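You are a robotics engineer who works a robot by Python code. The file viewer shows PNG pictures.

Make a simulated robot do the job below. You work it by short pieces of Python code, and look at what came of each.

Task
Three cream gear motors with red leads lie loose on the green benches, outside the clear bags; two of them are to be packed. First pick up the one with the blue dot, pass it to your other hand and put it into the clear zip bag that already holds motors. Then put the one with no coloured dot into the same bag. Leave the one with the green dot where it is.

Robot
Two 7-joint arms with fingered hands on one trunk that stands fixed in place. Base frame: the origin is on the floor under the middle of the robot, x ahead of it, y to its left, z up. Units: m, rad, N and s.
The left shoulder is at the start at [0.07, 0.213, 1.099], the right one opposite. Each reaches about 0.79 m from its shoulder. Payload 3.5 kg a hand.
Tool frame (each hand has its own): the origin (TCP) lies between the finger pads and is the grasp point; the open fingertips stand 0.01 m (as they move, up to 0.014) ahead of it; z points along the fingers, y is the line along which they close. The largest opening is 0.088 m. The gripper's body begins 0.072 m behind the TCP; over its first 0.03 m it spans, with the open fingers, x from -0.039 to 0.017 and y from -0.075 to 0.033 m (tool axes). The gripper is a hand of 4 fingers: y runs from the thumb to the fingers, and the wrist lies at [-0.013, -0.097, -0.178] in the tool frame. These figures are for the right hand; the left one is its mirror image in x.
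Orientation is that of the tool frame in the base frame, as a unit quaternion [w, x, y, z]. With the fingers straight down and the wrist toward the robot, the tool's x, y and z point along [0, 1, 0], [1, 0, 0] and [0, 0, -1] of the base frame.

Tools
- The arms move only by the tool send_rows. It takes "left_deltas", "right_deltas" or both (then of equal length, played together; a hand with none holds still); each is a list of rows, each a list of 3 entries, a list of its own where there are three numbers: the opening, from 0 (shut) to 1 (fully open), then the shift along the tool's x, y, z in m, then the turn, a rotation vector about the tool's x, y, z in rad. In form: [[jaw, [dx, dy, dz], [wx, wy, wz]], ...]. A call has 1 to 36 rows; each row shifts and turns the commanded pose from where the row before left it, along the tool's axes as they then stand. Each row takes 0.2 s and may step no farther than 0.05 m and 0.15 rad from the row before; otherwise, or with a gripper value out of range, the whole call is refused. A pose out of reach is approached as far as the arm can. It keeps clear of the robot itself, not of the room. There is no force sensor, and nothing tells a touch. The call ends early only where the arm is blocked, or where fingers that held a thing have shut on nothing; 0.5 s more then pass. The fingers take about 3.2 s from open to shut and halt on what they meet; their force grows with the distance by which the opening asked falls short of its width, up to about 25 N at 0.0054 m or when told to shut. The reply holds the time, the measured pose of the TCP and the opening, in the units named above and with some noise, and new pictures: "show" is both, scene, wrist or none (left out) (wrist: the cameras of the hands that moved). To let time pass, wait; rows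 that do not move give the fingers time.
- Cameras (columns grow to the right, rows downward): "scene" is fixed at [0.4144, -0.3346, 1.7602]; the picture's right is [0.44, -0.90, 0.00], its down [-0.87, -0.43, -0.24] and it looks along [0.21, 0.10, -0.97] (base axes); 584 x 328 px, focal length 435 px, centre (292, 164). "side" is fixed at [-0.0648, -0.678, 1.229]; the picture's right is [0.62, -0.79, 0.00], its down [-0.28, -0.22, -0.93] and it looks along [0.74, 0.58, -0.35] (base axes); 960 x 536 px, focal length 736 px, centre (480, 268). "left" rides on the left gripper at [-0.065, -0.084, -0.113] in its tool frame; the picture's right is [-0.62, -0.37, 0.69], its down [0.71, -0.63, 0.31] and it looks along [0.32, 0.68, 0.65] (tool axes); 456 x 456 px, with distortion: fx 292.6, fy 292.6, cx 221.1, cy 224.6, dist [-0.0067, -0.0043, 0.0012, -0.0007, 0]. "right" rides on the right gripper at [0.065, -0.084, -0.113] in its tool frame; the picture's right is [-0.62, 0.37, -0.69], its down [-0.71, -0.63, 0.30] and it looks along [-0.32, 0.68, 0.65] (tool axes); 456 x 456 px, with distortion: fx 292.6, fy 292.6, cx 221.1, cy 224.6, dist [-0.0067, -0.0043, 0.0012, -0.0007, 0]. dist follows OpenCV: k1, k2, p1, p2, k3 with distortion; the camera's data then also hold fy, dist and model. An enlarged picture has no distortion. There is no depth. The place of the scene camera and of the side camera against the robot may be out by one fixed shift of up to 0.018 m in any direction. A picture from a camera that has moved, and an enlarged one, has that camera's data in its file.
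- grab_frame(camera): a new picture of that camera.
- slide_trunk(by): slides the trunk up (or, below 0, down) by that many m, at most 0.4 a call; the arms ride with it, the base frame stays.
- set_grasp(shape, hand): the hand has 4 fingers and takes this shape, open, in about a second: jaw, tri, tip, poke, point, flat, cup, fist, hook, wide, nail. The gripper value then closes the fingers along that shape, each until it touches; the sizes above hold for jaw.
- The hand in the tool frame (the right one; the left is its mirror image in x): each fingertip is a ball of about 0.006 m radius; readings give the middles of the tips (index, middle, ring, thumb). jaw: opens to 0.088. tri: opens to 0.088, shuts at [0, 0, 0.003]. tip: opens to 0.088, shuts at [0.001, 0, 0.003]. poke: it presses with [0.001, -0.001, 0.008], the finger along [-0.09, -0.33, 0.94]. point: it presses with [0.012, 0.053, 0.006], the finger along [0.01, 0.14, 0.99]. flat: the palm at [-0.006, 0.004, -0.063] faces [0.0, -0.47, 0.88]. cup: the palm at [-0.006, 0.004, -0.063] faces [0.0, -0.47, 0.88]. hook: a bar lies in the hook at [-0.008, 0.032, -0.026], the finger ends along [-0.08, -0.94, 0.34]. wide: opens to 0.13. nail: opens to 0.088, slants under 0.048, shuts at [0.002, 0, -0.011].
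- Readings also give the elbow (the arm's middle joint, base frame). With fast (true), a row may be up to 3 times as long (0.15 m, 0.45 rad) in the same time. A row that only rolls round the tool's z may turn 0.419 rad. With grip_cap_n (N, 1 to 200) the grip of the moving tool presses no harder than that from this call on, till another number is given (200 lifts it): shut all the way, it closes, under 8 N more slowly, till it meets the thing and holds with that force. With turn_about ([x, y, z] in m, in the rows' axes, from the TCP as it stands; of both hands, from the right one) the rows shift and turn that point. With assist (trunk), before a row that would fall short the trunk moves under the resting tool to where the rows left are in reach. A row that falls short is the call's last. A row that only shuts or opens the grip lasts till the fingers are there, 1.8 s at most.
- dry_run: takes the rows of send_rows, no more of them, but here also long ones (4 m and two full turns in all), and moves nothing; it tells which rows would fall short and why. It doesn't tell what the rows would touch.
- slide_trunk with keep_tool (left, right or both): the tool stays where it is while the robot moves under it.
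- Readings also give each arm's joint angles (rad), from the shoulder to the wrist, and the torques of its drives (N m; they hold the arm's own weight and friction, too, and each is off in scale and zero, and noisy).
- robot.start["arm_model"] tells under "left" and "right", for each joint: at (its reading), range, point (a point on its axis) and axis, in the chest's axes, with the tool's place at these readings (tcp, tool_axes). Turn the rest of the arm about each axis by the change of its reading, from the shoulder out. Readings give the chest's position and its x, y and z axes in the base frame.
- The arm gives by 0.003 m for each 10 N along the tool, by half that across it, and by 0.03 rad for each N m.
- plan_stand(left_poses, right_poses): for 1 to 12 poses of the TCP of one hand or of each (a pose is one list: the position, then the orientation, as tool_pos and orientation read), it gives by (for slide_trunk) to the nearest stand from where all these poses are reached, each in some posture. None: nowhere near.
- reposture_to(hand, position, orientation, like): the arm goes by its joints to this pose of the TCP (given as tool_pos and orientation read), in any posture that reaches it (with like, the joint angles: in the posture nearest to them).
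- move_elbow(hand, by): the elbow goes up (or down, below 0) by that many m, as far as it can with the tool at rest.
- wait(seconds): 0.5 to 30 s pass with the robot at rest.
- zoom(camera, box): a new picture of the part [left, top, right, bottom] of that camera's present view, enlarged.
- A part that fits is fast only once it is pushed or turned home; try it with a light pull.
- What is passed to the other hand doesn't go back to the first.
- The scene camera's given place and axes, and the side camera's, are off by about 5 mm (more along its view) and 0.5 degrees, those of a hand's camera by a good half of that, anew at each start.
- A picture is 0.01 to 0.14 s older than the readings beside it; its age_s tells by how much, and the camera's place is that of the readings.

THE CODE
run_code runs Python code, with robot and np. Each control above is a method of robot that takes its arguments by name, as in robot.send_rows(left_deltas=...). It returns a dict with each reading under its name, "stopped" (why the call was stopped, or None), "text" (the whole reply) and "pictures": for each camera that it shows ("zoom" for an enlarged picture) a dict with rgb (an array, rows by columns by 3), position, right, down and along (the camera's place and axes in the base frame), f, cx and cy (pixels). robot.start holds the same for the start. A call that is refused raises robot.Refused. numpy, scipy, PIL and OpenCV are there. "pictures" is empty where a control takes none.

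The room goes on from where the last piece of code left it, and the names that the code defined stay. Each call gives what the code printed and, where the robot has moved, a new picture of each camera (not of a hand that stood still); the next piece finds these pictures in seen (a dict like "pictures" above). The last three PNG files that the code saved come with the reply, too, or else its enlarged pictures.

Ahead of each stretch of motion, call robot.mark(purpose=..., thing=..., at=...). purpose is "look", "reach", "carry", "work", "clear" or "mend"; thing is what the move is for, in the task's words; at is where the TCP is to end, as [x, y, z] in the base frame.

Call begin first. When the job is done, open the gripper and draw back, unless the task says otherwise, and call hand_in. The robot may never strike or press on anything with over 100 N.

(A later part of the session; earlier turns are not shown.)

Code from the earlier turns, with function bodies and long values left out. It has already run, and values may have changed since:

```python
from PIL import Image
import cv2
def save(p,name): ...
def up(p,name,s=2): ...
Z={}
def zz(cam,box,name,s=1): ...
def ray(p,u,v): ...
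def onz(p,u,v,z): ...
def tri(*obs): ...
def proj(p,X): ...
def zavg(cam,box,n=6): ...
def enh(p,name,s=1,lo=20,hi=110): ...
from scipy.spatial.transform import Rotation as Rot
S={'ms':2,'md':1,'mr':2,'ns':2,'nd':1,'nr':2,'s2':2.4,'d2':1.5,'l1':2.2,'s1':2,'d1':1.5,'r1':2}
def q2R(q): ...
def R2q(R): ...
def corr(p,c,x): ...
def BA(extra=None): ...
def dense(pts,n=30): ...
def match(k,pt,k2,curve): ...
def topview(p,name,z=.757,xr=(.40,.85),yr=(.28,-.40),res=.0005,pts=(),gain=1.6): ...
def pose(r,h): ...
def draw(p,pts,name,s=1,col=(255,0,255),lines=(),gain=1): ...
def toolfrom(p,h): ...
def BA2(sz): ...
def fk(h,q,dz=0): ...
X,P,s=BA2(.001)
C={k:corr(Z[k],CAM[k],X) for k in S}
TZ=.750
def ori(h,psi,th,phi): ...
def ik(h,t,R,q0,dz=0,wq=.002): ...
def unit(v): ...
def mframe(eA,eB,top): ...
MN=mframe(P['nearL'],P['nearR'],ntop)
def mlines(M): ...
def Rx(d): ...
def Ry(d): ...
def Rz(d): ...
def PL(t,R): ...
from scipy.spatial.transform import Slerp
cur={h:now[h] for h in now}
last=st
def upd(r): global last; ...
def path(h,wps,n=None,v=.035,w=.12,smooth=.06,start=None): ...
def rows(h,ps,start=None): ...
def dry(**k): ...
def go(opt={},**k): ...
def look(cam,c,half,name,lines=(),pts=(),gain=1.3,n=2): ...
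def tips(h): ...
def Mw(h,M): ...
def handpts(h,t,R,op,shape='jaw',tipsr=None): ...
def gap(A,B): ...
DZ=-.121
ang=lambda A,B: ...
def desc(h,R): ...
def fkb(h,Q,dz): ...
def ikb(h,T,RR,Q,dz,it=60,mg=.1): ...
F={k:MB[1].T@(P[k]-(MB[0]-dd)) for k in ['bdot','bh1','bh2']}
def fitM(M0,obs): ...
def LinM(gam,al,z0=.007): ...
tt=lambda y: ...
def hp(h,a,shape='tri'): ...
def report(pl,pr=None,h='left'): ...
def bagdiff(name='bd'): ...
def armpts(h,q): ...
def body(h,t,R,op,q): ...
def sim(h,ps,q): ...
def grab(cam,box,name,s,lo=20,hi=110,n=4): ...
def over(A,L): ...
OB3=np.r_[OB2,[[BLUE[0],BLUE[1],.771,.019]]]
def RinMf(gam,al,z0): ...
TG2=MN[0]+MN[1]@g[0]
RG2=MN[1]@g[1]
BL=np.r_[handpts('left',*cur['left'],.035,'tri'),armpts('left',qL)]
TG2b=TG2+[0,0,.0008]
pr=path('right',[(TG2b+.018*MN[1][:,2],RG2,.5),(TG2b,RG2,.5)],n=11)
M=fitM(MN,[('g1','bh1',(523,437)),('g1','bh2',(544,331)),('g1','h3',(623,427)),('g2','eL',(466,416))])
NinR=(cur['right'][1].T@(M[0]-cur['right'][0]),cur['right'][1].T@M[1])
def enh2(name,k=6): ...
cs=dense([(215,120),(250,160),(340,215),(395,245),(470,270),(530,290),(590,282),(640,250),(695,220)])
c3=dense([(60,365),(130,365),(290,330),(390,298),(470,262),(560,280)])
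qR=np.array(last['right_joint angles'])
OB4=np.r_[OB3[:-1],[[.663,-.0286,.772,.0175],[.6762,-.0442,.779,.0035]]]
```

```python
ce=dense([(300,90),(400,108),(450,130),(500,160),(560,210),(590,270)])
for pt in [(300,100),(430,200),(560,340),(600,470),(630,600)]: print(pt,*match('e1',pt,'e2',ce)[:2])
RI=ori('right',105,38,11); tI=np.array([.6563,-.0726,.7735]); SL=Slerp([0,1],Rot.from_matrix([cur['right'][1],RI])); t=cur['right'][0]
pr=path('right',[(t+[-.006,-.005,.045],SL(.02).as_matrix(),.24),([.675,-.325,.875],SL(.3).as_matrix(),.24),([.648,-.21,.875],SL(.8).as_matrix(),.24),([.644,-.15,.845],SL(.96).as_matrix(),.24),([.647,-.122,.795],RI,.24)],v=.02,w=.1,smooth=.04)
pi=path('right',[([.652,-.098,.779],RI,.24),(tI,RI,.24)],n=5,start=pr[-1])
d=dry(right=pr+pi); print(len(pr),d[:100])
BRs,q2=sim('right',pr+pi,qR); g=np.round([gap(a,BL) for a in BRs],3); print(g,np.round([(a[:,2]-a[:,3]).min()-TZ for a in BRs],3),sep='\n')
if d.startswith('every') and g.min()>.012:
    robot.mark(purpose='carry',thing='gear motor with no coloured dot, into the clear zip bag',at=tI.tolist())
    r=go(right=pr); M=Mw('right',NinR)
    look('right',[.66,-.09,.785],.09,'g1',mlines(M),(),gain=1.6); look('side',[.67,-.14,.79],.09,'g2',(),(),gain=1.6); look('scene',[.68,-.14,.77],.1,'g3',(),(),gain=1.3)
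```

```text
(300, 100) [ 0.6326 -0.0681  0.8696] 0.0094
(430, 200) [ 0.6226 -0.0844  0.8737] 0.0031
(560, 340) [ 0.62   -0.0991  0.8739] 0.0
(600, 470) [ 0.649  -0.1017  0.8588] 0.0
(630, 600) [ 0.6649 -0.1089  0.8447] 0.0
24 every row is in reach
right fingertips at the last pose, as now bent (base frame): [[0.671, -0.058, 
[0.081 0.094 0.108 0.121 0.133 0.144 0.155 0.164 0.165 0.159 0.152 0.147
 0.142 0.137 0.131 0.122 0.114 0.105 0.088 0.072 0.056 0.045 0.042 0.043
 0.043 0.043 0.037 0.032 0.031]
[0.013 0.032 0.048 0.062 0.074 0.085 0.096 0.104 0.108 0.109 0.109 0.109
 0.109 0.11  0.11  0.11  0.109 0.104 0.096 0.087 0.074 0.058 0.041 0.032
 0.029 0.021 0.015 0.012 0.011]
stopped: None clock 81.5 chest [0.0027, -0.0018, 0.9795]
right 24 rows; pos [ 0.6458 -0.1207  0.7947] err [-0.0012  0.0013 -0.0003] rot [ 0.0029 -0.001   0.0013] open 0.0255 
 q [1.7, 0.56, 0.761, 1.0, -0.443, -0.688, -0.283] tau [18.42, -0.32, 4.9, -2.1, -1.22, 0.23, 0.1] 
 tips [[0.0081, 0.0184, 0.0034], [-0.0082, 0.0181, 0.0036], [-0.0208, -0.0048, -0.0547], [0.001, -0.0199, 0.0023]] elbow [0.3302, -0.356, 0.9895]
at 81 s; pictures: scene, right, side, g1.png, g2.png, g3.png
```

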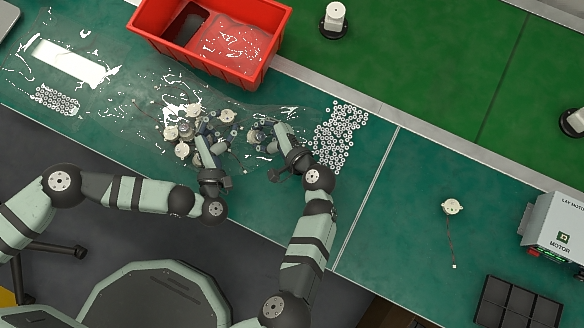

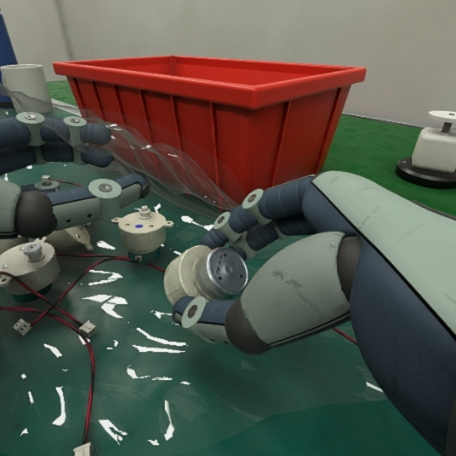

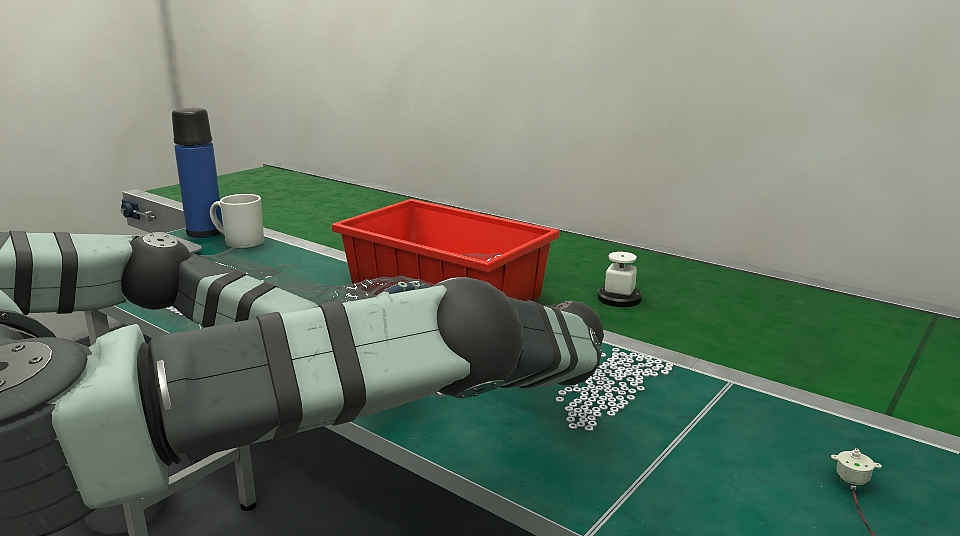

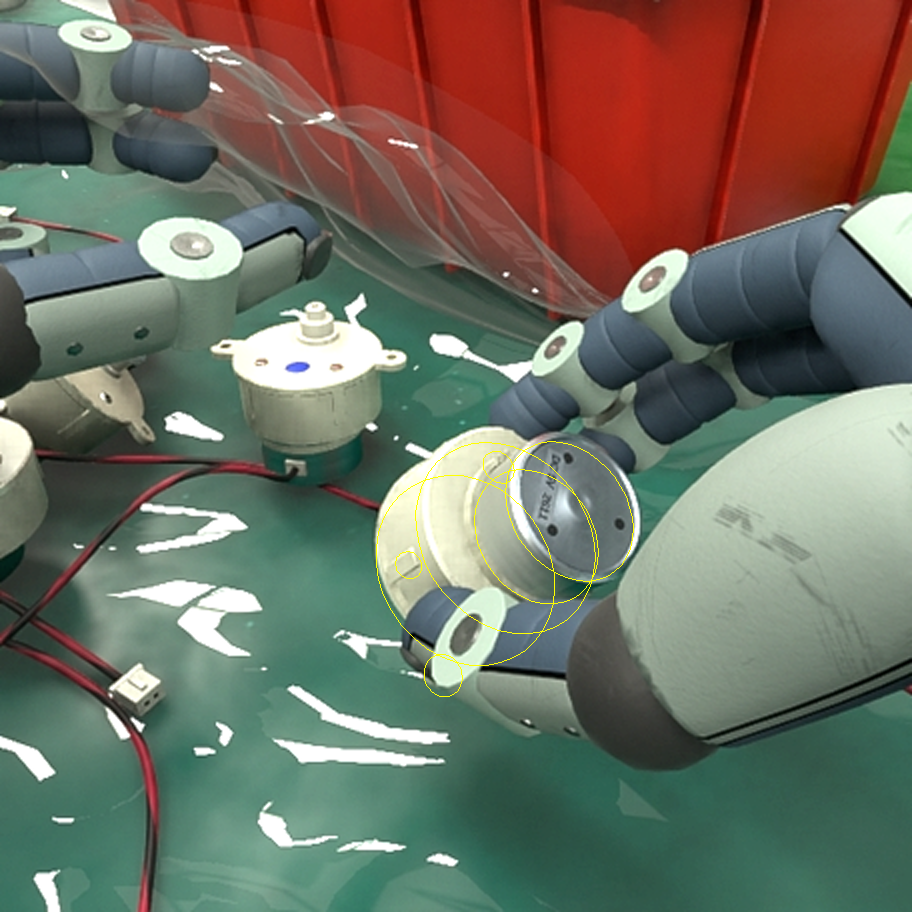

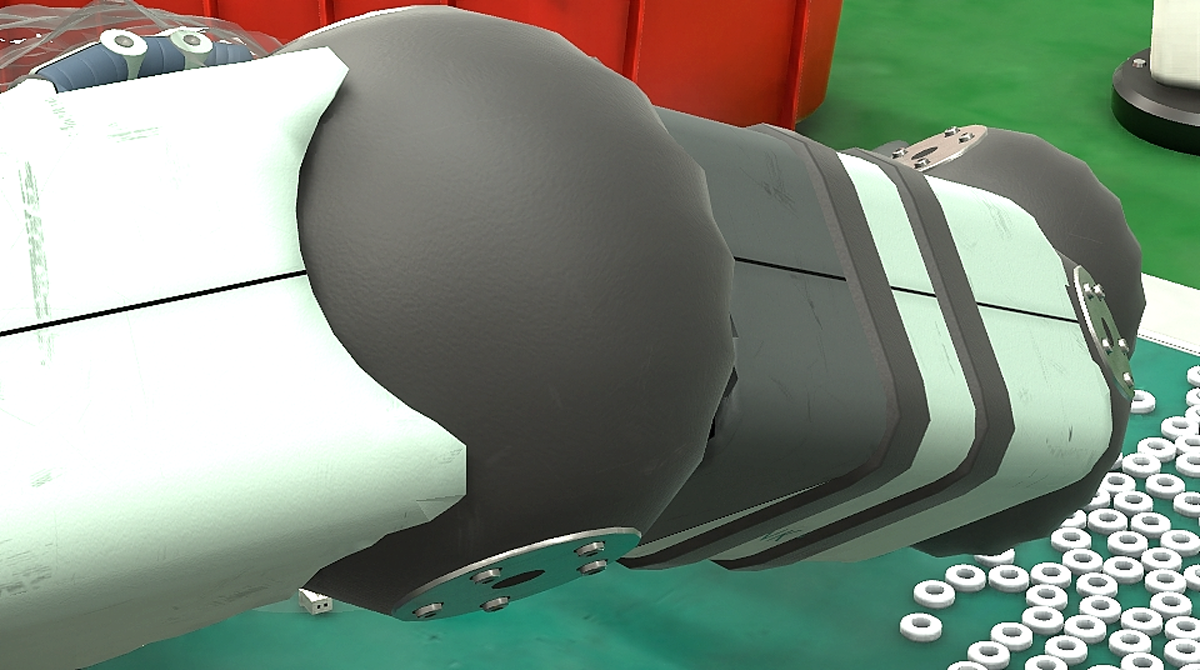

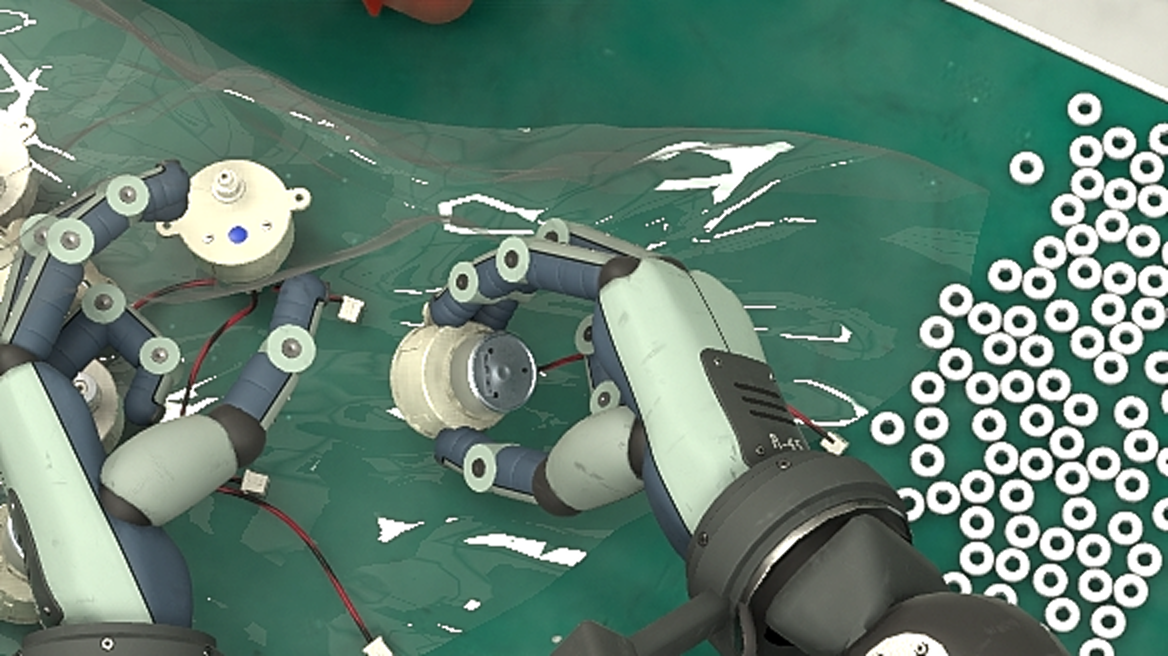

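```python
qR=np.array(last['right_joint angles'])
print(onz(C['g3'],836/2,443/2,.753))
RI=ori('right',111,42,11); tI=np.array([.6615,-.0735,.7735])
pi=path('right',[([.657,-.098,.778],ori('right',109,36,11),.24),(tI,RI,.24)],n=8)
d=dry(right=pi); print(d[:200])
BRs,q2=sim('right',pi+[(tI,RI,.45)],qR); g=np.round([gap(a,BL) for a in BRs],3); print(g,np.round([gap(a,OB4) for a in BRs],3),[round(min(l[:,2].min() for l in mlines((a[0]+a[1]@NinR[0],a[1]@NinR[1])))-TZ,4) for a in pi],sep='\n')
if d.startswith('every') and g.min()>.012:
    robot.mark(purpose='carry',thing='gear motor with no coloured dot, into the clear zip bag',at=tI.tolist())
    r=go(right=pi); M=Mw('right',NinR)
    look('right',[.66,-.07,.785],.09,'g1',mlines(M),(),gain=1.6); look('left',[.67,-.08,.79],.07,'g2',mlines(M),(),gain=1.6); look('scene',[.68,-.12,.77],.1,'g3',(),(),gain=1.3)
```

```text
[ 0.6867 -0.2222  0.753 ]
every row is in reach
right fingertips at the last pose, as now bent (base frame): [[0.675, -0.058, 0.781], [0.68, -0.068, 0.769], [0.682, -0.125, 0.796], [0.644, -0.081, 0.771]]
[0.042 0.044 0.046 0.049 0.047 0.041 0.035 0.033 0.033]
[0.055 0.047 0.039 0.031 0.024 0.017 0.009 0.006 0.004]
[np.float64(0.0209), np.float64(0.0159), np.float64(0.011), np.float64(0.0069), np.float64(0.0053), np.float64(0.0042), np.float64(0.0031), np.float64(0.0026)]
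stopped: None clock 83.6 chest [0.0029, -0.0016, 0.9795]
right 8 rows; pos [ 0.6624 -0.0731  0.774 ] err [0.0009 0.0004 0.0005] rot [0.0005 0.0099 0.0028] open 0.0257 
 q [1.571, 0.351, 0.827, 0.686, -0.422, -0.838, -0.291] tau [18.96, -0.47, 4.12, -2.67, -1.18, 0.31, 0.11] 
 tips [[0.0081, 0.0184, 0.0034], [-0.0082, 0.0181, 0.0036], [-0.0208, -0.0048, -0.0547], [0.0004, -0.0197, 0.0017]] elbow [0.3528, -0.2944, 0.9588]
at 85 s; pictures: scene, right, side, g1.png, g2.png, g3.png
```

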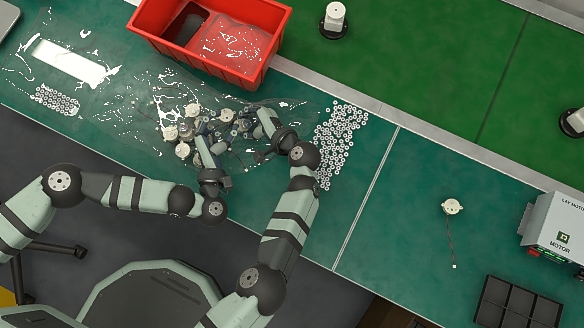

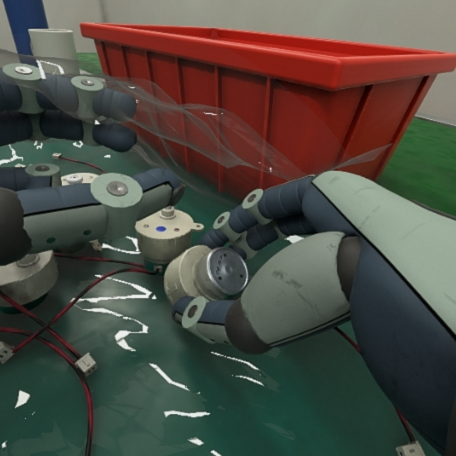

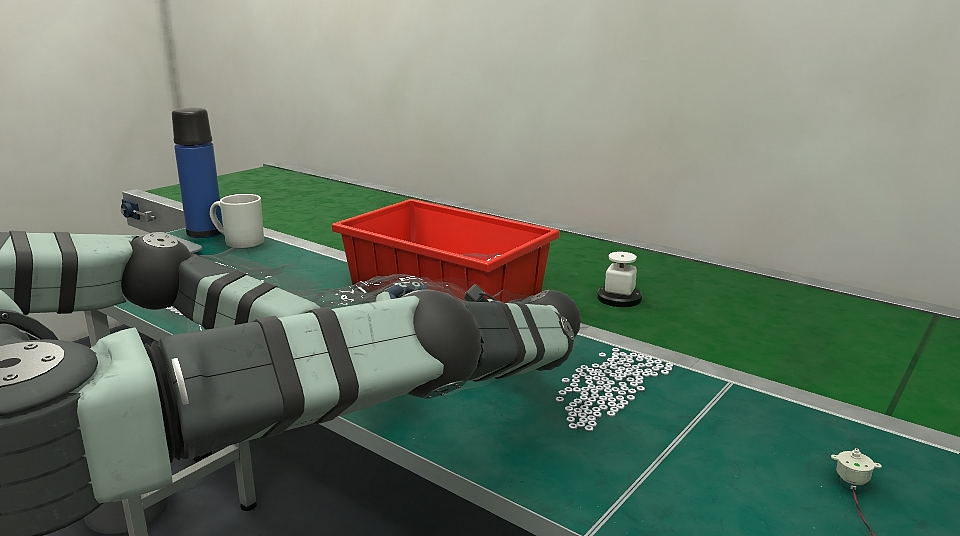

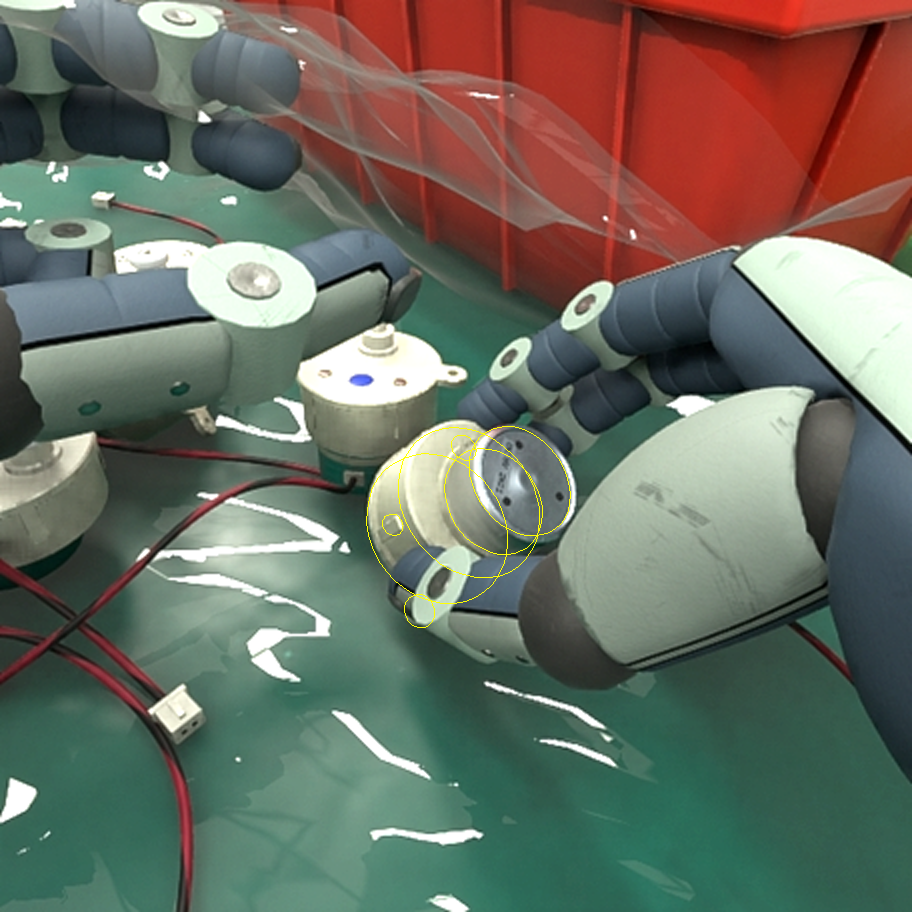

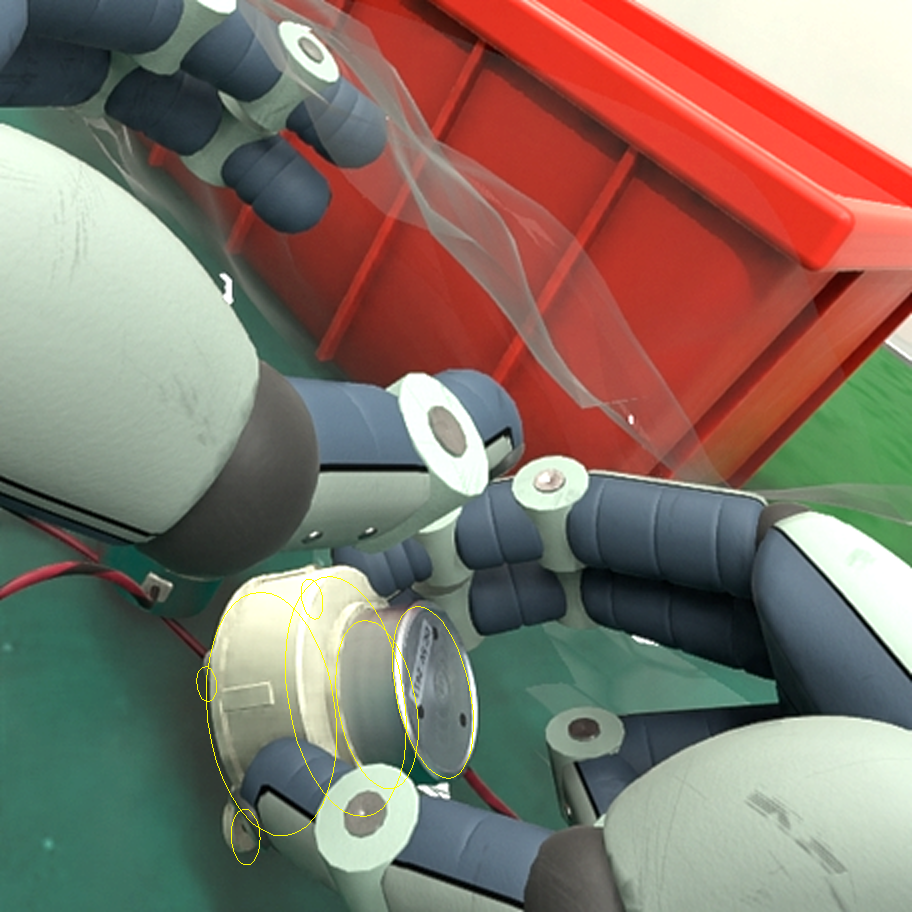

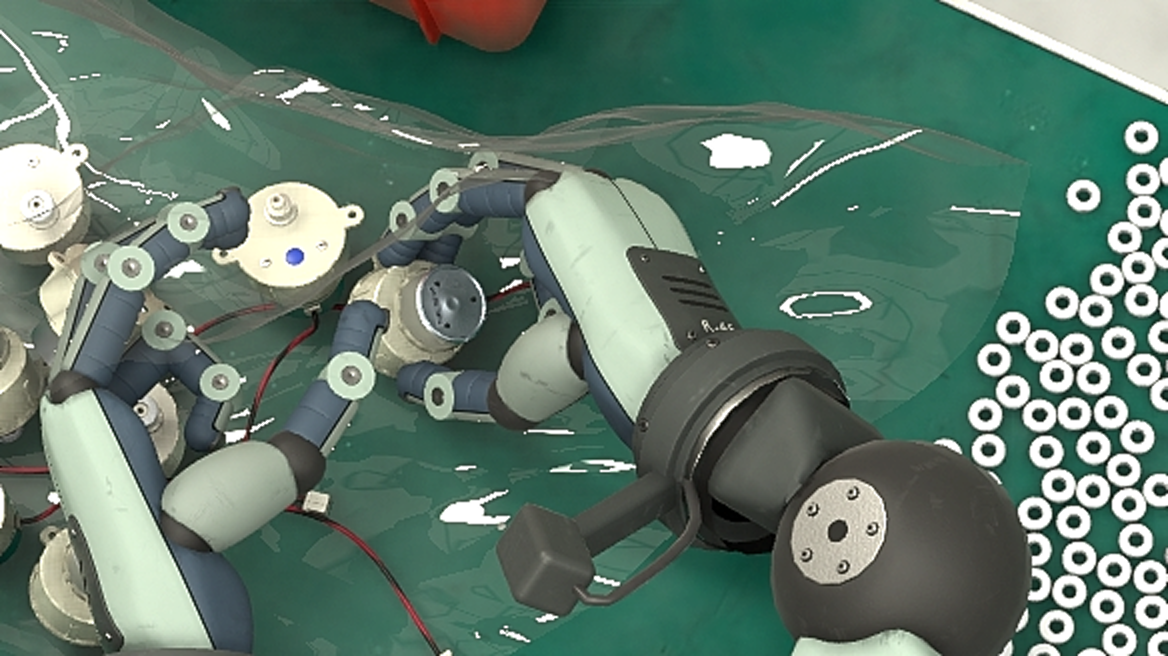

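```python
p=corr(seen['right'],'right',X); print('conn',onz(p,410,452,.753))
t,R=cur['right']; t1=t+[-.001,.001,-.002]
robot.mark(purpose='clear',thing='gear motor with no coloured dot, let go in the bag',at=t1.tolist())
r=go(right=[(t1,R,.24),(t1,R,.36),(t1,R,.5)])
look('right',[.66,-.07,.785],.09,'g1',(),(),gain=1.6); look('left',[.67,-.08,.785],.07,'g2',(),(),gain=1.6); look('scene',[.66,-.08,.77],.07,'g3',(),(),gain=1.3)
```

```text
conn [ 0.6818 -0.1758  0.753 ]
stopped: None clock 86.0 chest [0.0028, -0.0015, 0.9795]
right 3 rows; pos [ 0.6628 -0.0719  0.7721] err [0.0014 0.0002 0.0001] rot [0. 0. 0.] open 0.0419 
 q [1.569, 0.353, 0.824, 0.691, -0.424, -0.833, -0.293] tau [19.12, -0.41, 4.04, -2.57, -1.17, 0.22, 0.07] 
 tips [[0.0073, 0.0277, 0.0031], [-0.0081, 0.0283, 0.0028], [-0.0213, -0.0062, -0.047], [-0.0001, -0.0276, 0.0032]] elbow [0.3544, -0.2968, 0.9563]
at 87 s; pictures: scene, right, side, g1.png, g2.png, g3.png
```

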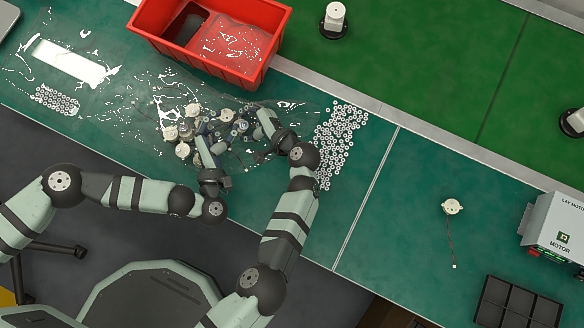

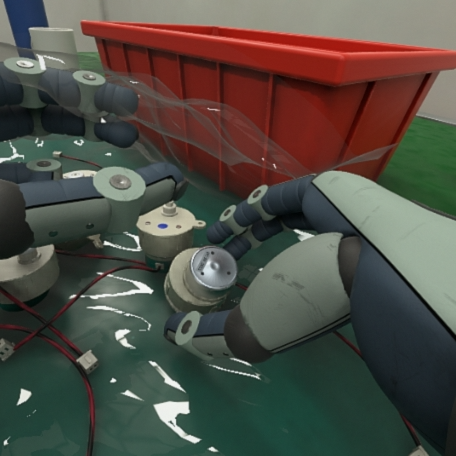

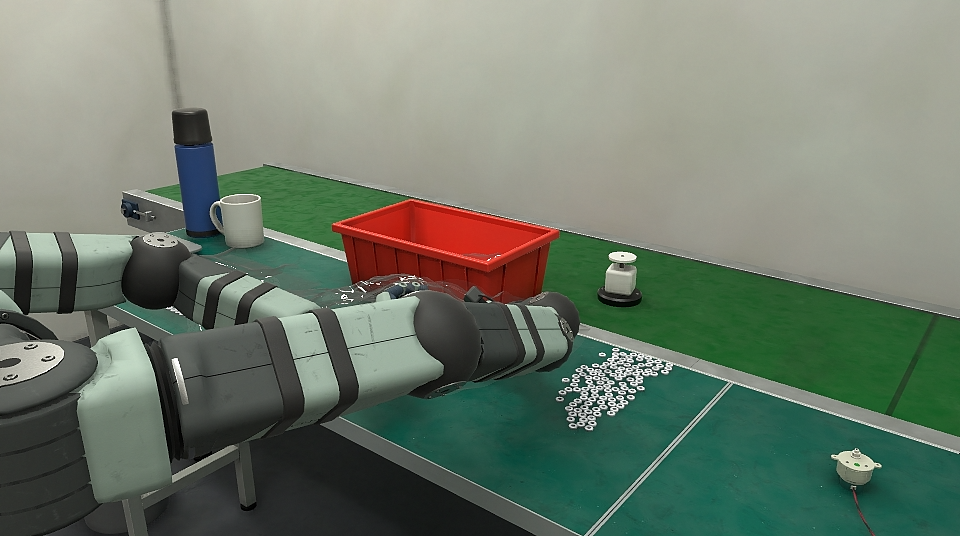

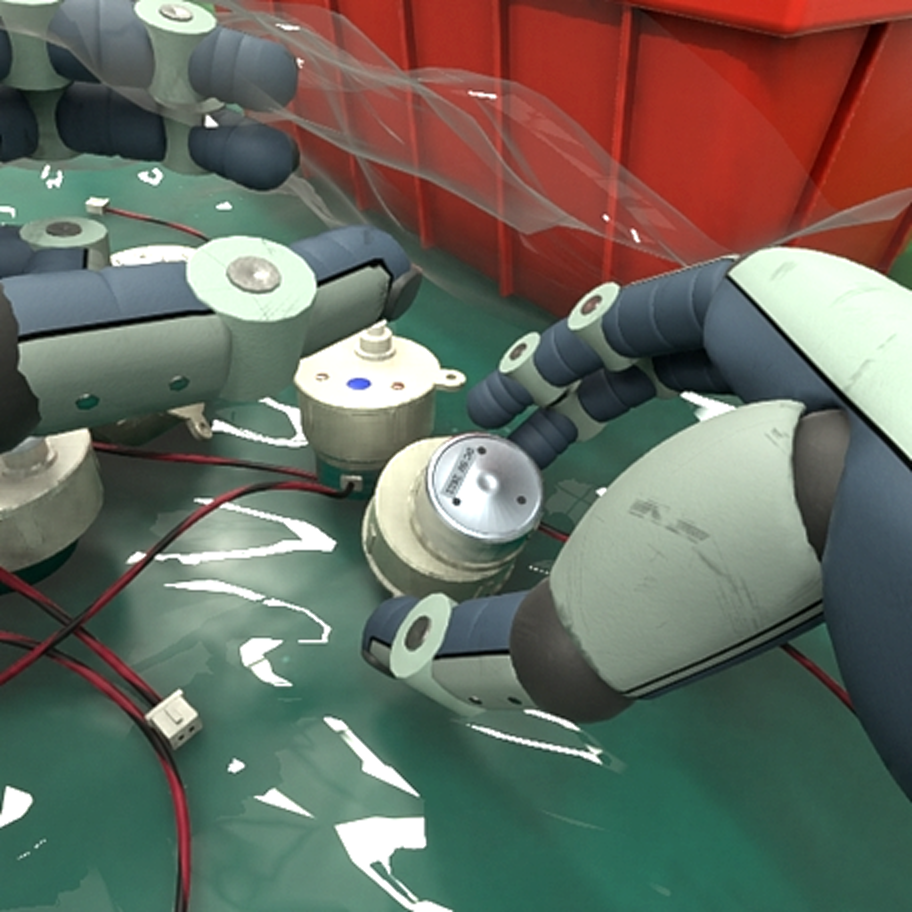

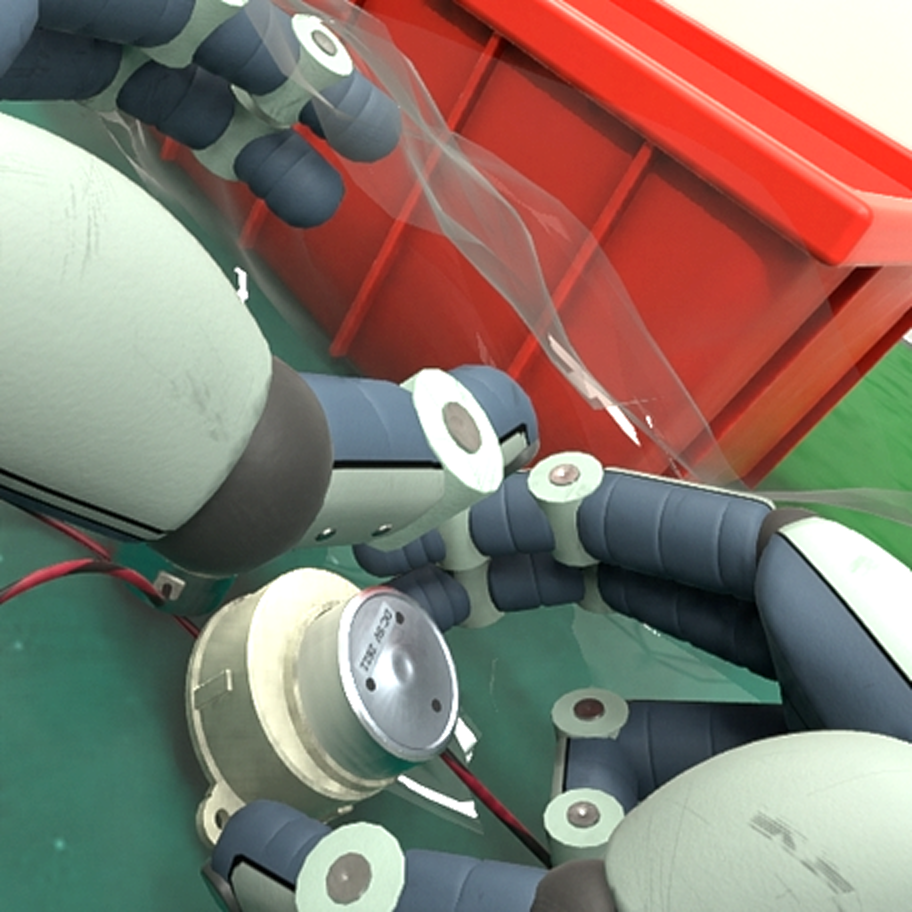

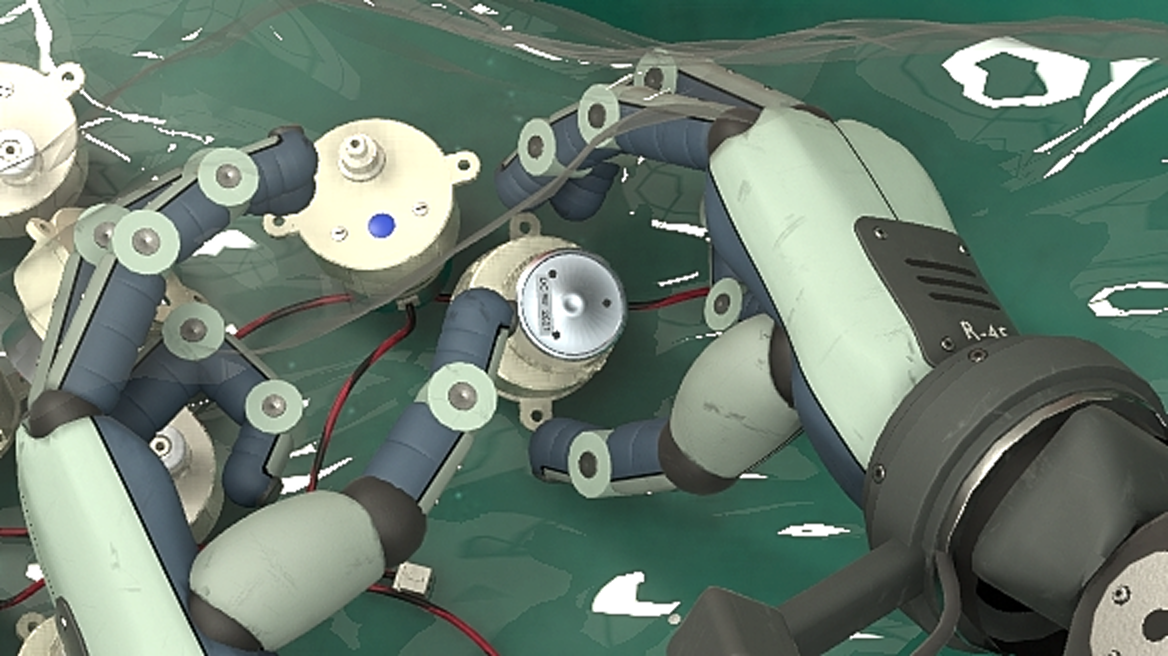

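```python
qR=np.array(last['right_joint angles']); t,R=cur['right']
RS_=ori('right',80,48,10); tS0=np.array([.66,-.152,.792])
pr=path('right',[(t-.03*R[:,2]+[0,-.004,0],R,.5),([.672,-.125,.795],ori('right',98,44,10),.3),(tS0,RS_,0.)],n=11)
d=dry(right=pr); print(d[:100])
NOD=np.array([[.662,-.069,.764,.017],[.668,-.077,.778,.011]])
BRs,q2=sim('right',pr,qR); g=np.round([gap(a,BL) for a in BRs],3); print(g,np.round([gap(a,np.r_[OB4,NOD]) for a in BRs],3),sep='\n')
if d.startswith('every') and g.min()>.012:
    robot.mark(purpose='reach',thing='red lead of the motor with no coloured dot',at=tS0.tolist())
    r=go(right=pr)
    look('right',[.69,-.12,.765],.09,'g1',(),(),gain=1.6); look('side',[.69,-.13,.775],.07,'g2',(),(),gain=1.6); look('scene',[.70,-.13,.76],.09,'g3',(),(),gain=1.3)
```

```text
every row is in reach
right fingertips at the last pose, as now bent (base frame): [[0.686, -0.147, 
[0.037 0.043 0.047 0.05  0.051 0.046 0.04  0.034 0.028 0.023 0.02 ]
[0.008 0.011 0.015 0.02  0.025 0.031 0.037 0.042 0.047 0.053 0.056]
stopped: None clock 90.1 chest [0.0026, -0.0018, 0.9795]
right 11 rows; pos [ 0.6591 -0.1543  0.7931] err [-0.0009 -0.0023  0.0011] rot [-0.0036 -0.0064  0.0049] open 0.0 
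 q [2.012, 0.607, 0.543, 1.454, -0.155, -0.068, -0.223] tau [16.24, -2.54, 5.05, -2.21, -1.2, 0.3, 0.07] 
 tips [[0.0072, 0.0014, 0.0026], [-0.007, 0.0016, 0.0032], [-0.0212, -0.0065, -0.0501], [0.0003, -0.0059, 0.0025]] elbow [0.3076, -0.3711, 1.0635]
at 91 s; pictures: scene, right, side, g1.png, g2.png, g3.png
```

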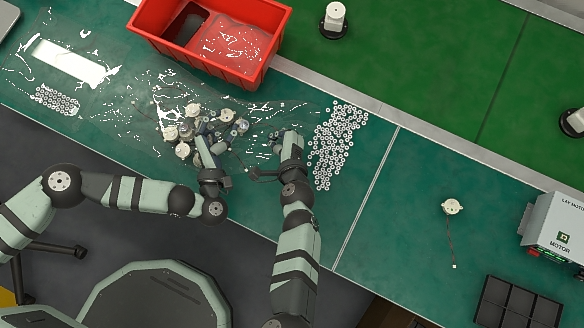

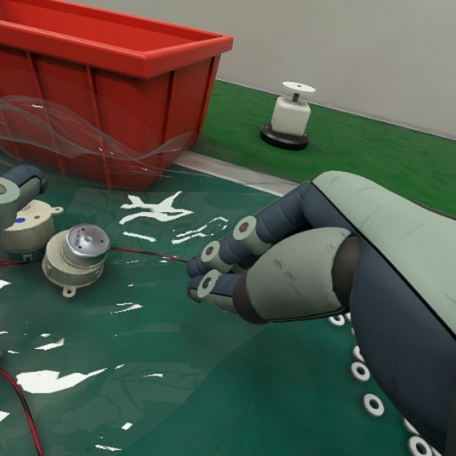

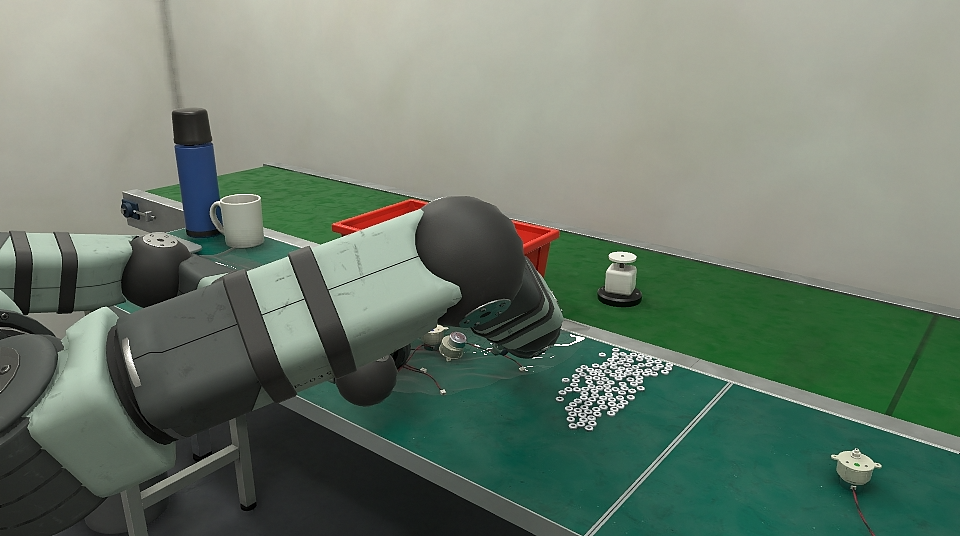

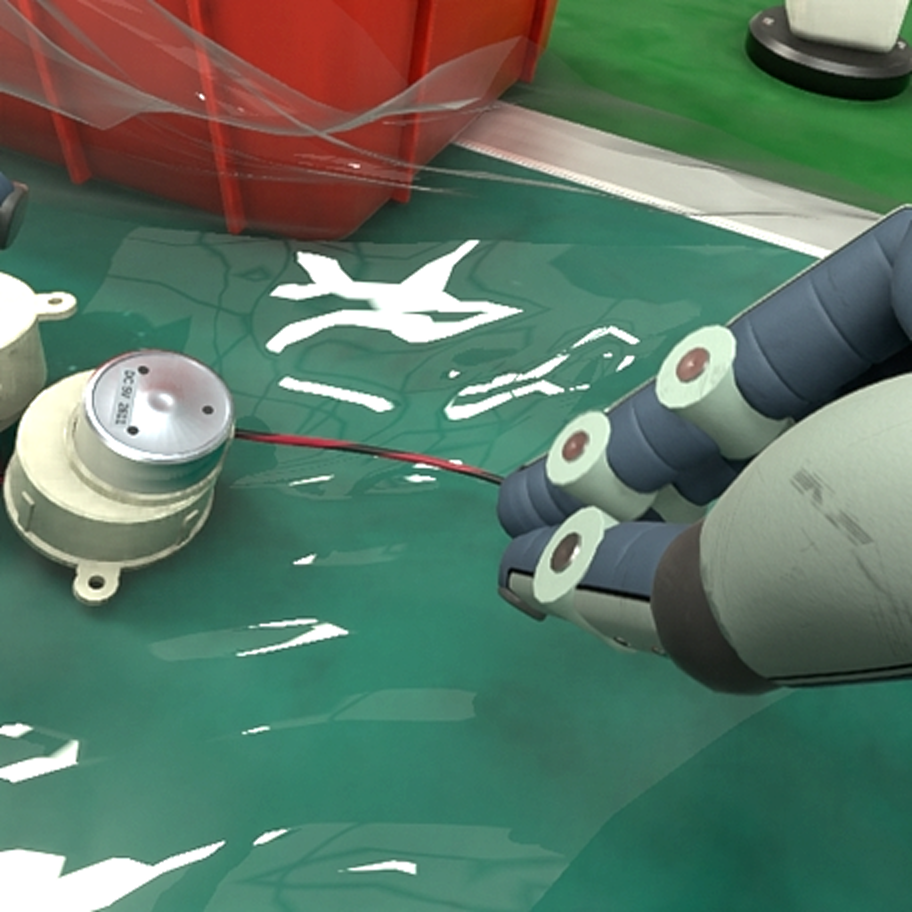

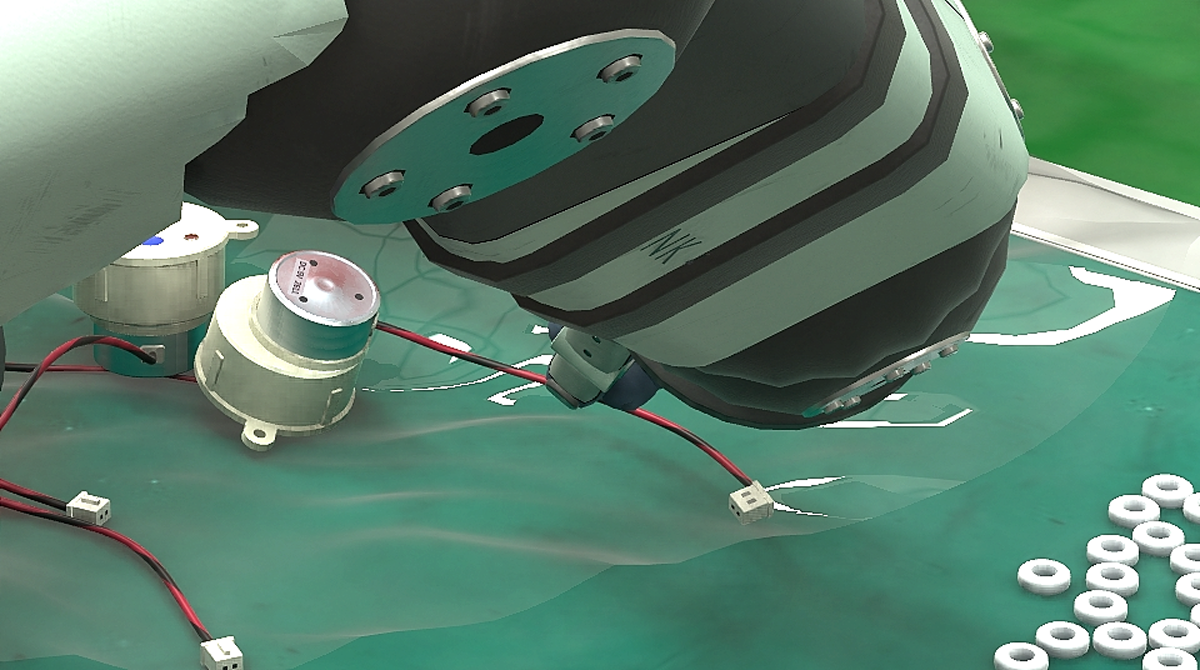

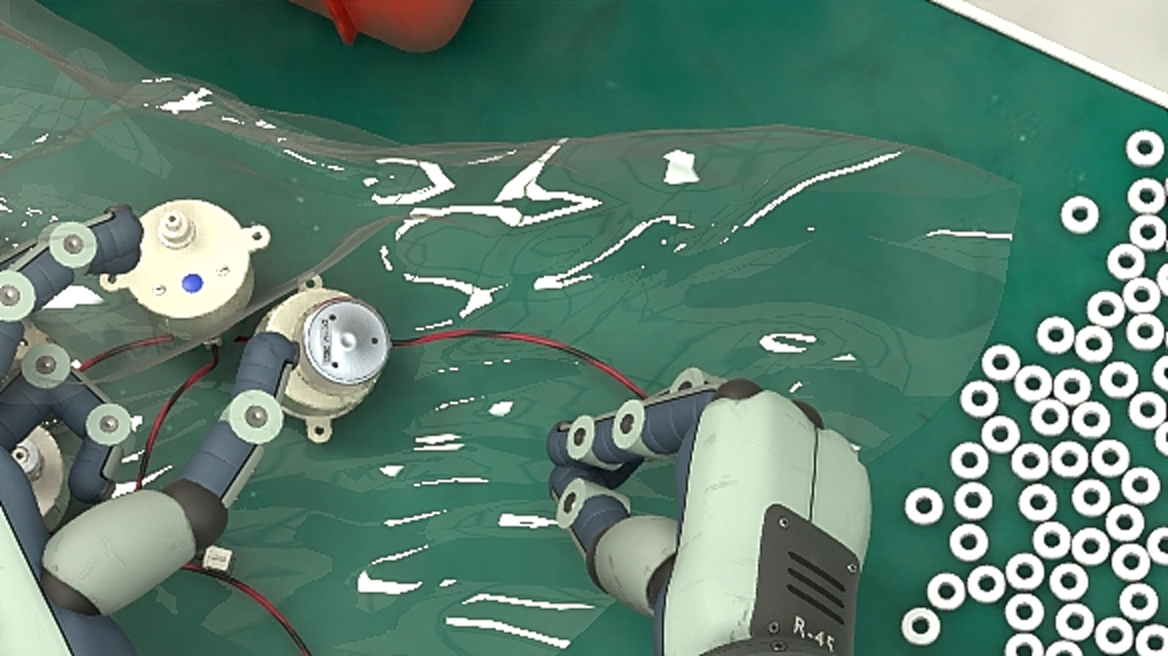

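```python
cs=dense([(378,326),(430,343),(480,360),(545,380),(635,410),(690,438),(725,462),(748,485)])
LEAD=[match('g3',pt,'g2',cs)[0] for pt in [(400,343),(470,333),(520,337),(560,347),(600,364),(638,394)]]+[onz(C['g2'],751/1.25,502/1.25,.7535)]
print(np.array(LEAD))
for pt in [(400,148),(560,140),(780,125),(900,150),(1020,186)]: print([onz(C['g3'],pt[0]/2,pt[1]/2,z) for z in (.755,.78)])
M=fitM(Mw('right',NinR) if False else M,[('g3','bh1',(333,364)),('g3','bh2',(332,317)),('g3','h3',(374,341)),('g3','eL',(319,430)),('g2','bh1',(303,299)),('g2','bh2',(313,263)),('g2','h3',(359,296)),('g2','eL',(258,433)),('g1','eL',(95,582)),('g1','h3',(207,409))]); print(M)
print(np.array(tips('right')))
```

```text
[[ 0.6711 -0.0875  0.7715]
 [ 0.6843 -0.1016  0.7636]
 [ 0.6902 -0.1138  0.7606]
 [ 0.6929 -0.1248  0.7591]
 [ 0.6934 -0.1368  0.759 ]
 [ 0.6902 -0.1503  0.7594]
 [ 0.6839 -0.1726  0.7535]]
[array([ 0.7265, -0.0567,  0.755 ]), array([ 0.7188, -0.0636,  0.78  ])]
[array([ 0.7485, -0.096 ,  0.755 ]), array([ 0.7403, -0.1019,  0.78  ])]
[array([ 0.7799, -0.1495,  0.755 ]), array([ 0.7709, -0.1541,  0.78  ])]
[array([ 0.7881, -0.1831,  0.755 ]), array([ 0.7789, -0.1868,  0.78  ])]
[array([ 0.7933, -0.2179,  0.755 ]), array([ 0.7839, -0.2208,  0.78  ])]
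fit [ 0.001   0.0021 -0.0056  0.0257 -0.2358 -0.1954] [ 0.2  0.6 -1.2  0.3 -1.7 -1.6 -3.3  0.7 -1.6 -1.4 -1.3 -0.6 -2.4 -0.2
 -2.7 -1.7  4.4  0.5  5.6  2.4]
(array([ 0.6602, -0.0638,  0.7566]), array([[ 0.5143,  0.8573,  0.0237],
       [-0.7993,  0.4892, -0.3489],
       [-0.3107,  0.1605,  0.9369]]))
[[ 0.6604 -0.1472  0.7961]
 [ 0.6614 -0.1575  0.7863]
 [ 0.6479 -0.2029  0.8157]
 [ 0.6535 -0.1522  0.7907]]
at 91 s; pictures: none, as the robot has not moved
```

```python
qR=np.array(last['right_joint angles']); FTc=np.array(last['right_fingertips'])
ce=dense([(385,222),(450,212),(540,222),(640,215),(720,215),(800,190),(900,180),(1020,186)])
for pt in [(330,135),(520,40),(620,85),(720,140),(800,175)]: print(pt,*match('g1',pt,'g3',ce))
for o in [(80,48,10),(75,42,20),(70,42,30),(62,42,40),(80,40,20)]:
    R=ori('right',*o); out=[]
    for T in [(.672,-.149,.767),(.72,-.108,.769)]:
        T=np.array(T); q,e=ikb('right',T[None],R[None],qR,DZ,mg=.05); A=np.r_[handpts('right',T,R,0,'tri',FTc),armpts('right',q[0])]; out.append((round(e[0],3),round(gap(A,BL),3),round((A[:,2]-A[:,3]).min()-TZ,4)))
    print(o,out,(FTc[[0,1,3]]@R.T).round(4).tolist())
```

```text
(330, 135) [ 0.6917 -0.0919  0.826 ] 0.0001 [430.5 215. ]
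(520, 40) [ 0.6949 -0.1224  0.8498] 0.0 [534.     221.3333]
(620, 85) [ 0.7053 -0.1357  0.8428] 0.0002 [600.  217.8]
(720, 140) [ 0.7187 -0.1519  0.8323] 0.0001 [682.6667 215.    ]
(800, 175) [ 0.7325 -0.166   0.8237] 0.0001 [754.6667 204.1667]
(80, 48, 10) [(np.float64(0.0), np.float64(0.027), np.float64(0.0042)), (np.float64(0.0), np.float64(0.048), np.float64(0.0062))] [[0.0014, 0.0071, 0.003], [0.0023, -0.0032, -0.0068], [-0.0056, 0.0021, -0.0023]]
(75, 42, 20) [(np.float64(0.0), np.float64(0.03), np.float64(0.0044)), (np.float64(0.0), np.float64(0.046), np.float64(0.0064))] [[0.0006, 0.0068, 0.0036], [0.0033, -0.0026, -0.0066], [-0.0053, 0.0021, -0.003]]
(70, 42, 30) [(np.float64(0.0), np.float64(0.033), np.float64(0.0049)), (np.float64(0.0), np.float64(0.041), np.float64(0.0069))] [[0.0, 0.007, 0.0034], [0.0042, -0.0027, -0.0061], [-0.0049, 0.0019, -0.0037]]
(62, 42, 40) [(np.float64(0.0), np.float64(0.032), np.float64(0.0056)), (np.float64(0.0), np.float64(0.025), np.float64(0.0076))] [[-0.0002, 0.0072, 0.003], [0.0048, -0.0031, -0.0054], [-0.0044, 0.0017, -0.0043]]
(80, 40, 20) [(np.float64(0.0), np.float64(0.044), np.float64(0.0043)), (np.float64(0.0), np.float64(0.058), np.float64(0.0063))] [[0.0, 0.0067, 0.0039], [0.0036, -0.0021, -0.0067], [-0.0054, 0.0018, -0.0029]]
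at 91 s; pictures: none, as the robot has not moved
```

```python
RT=ori('right',76,40,22); tT=np.array([.717,-.110,.772])
pr=path('right',[([.672,-.149,.7675],RT,0.),([.69,-.134,.7675],RT,0.),(tT,RT,0.)],n=11,w=.3,smooth=.04)
d=dry(right=pr); print(d[:100])
if d.startswith('every'):
    robot.mark(purpose='work',thing='red lead of the motor with no coloured dot, tucked into the bag',at=tT.tolist())
    r=go(right=pr)
    look('right',[.71,-.12,.765],.1,'g1',(),(),gain=1.6); look('side',[.70,-.12,.775],.07,'g2',(),(),gain=1.6); look('scene',[.70,-.13,.76],.09,'g3',(),(),gain=1.3)
```

```text
every row is in reach
right fingertips at the last pose, as now bent (base frame): [[0.718, -0.101, 
stopped: None clock 95.8 chest [0.0028, -0.0016, 0.9795]
right 11 rows; pos [ 0.7162 -0.108   0.7725] err [-0.0008  0.002   0.0005] rot [-0.001  -0.0005 -0.0072] open 0.0 
 q [1.689, 0.45, 0.675, 1.04, -0.398, -0.124, -0.241] tau [18.03, -0.37, 4.46, -2.79, -1.43, 0.32, 0.04] 
 tips [[0.0081, 0.0002, 0.0037], [-0.0083, -0.0026, 0.002], [-0.0201, -0.0041, -0.0548], [0.0007, 0.0014, 0.0005]] elbow [0.3421, -0.3275, 0.9897]
at 97 s; pictures: scene, right, side, g1.png, g2.png, g3.png
```

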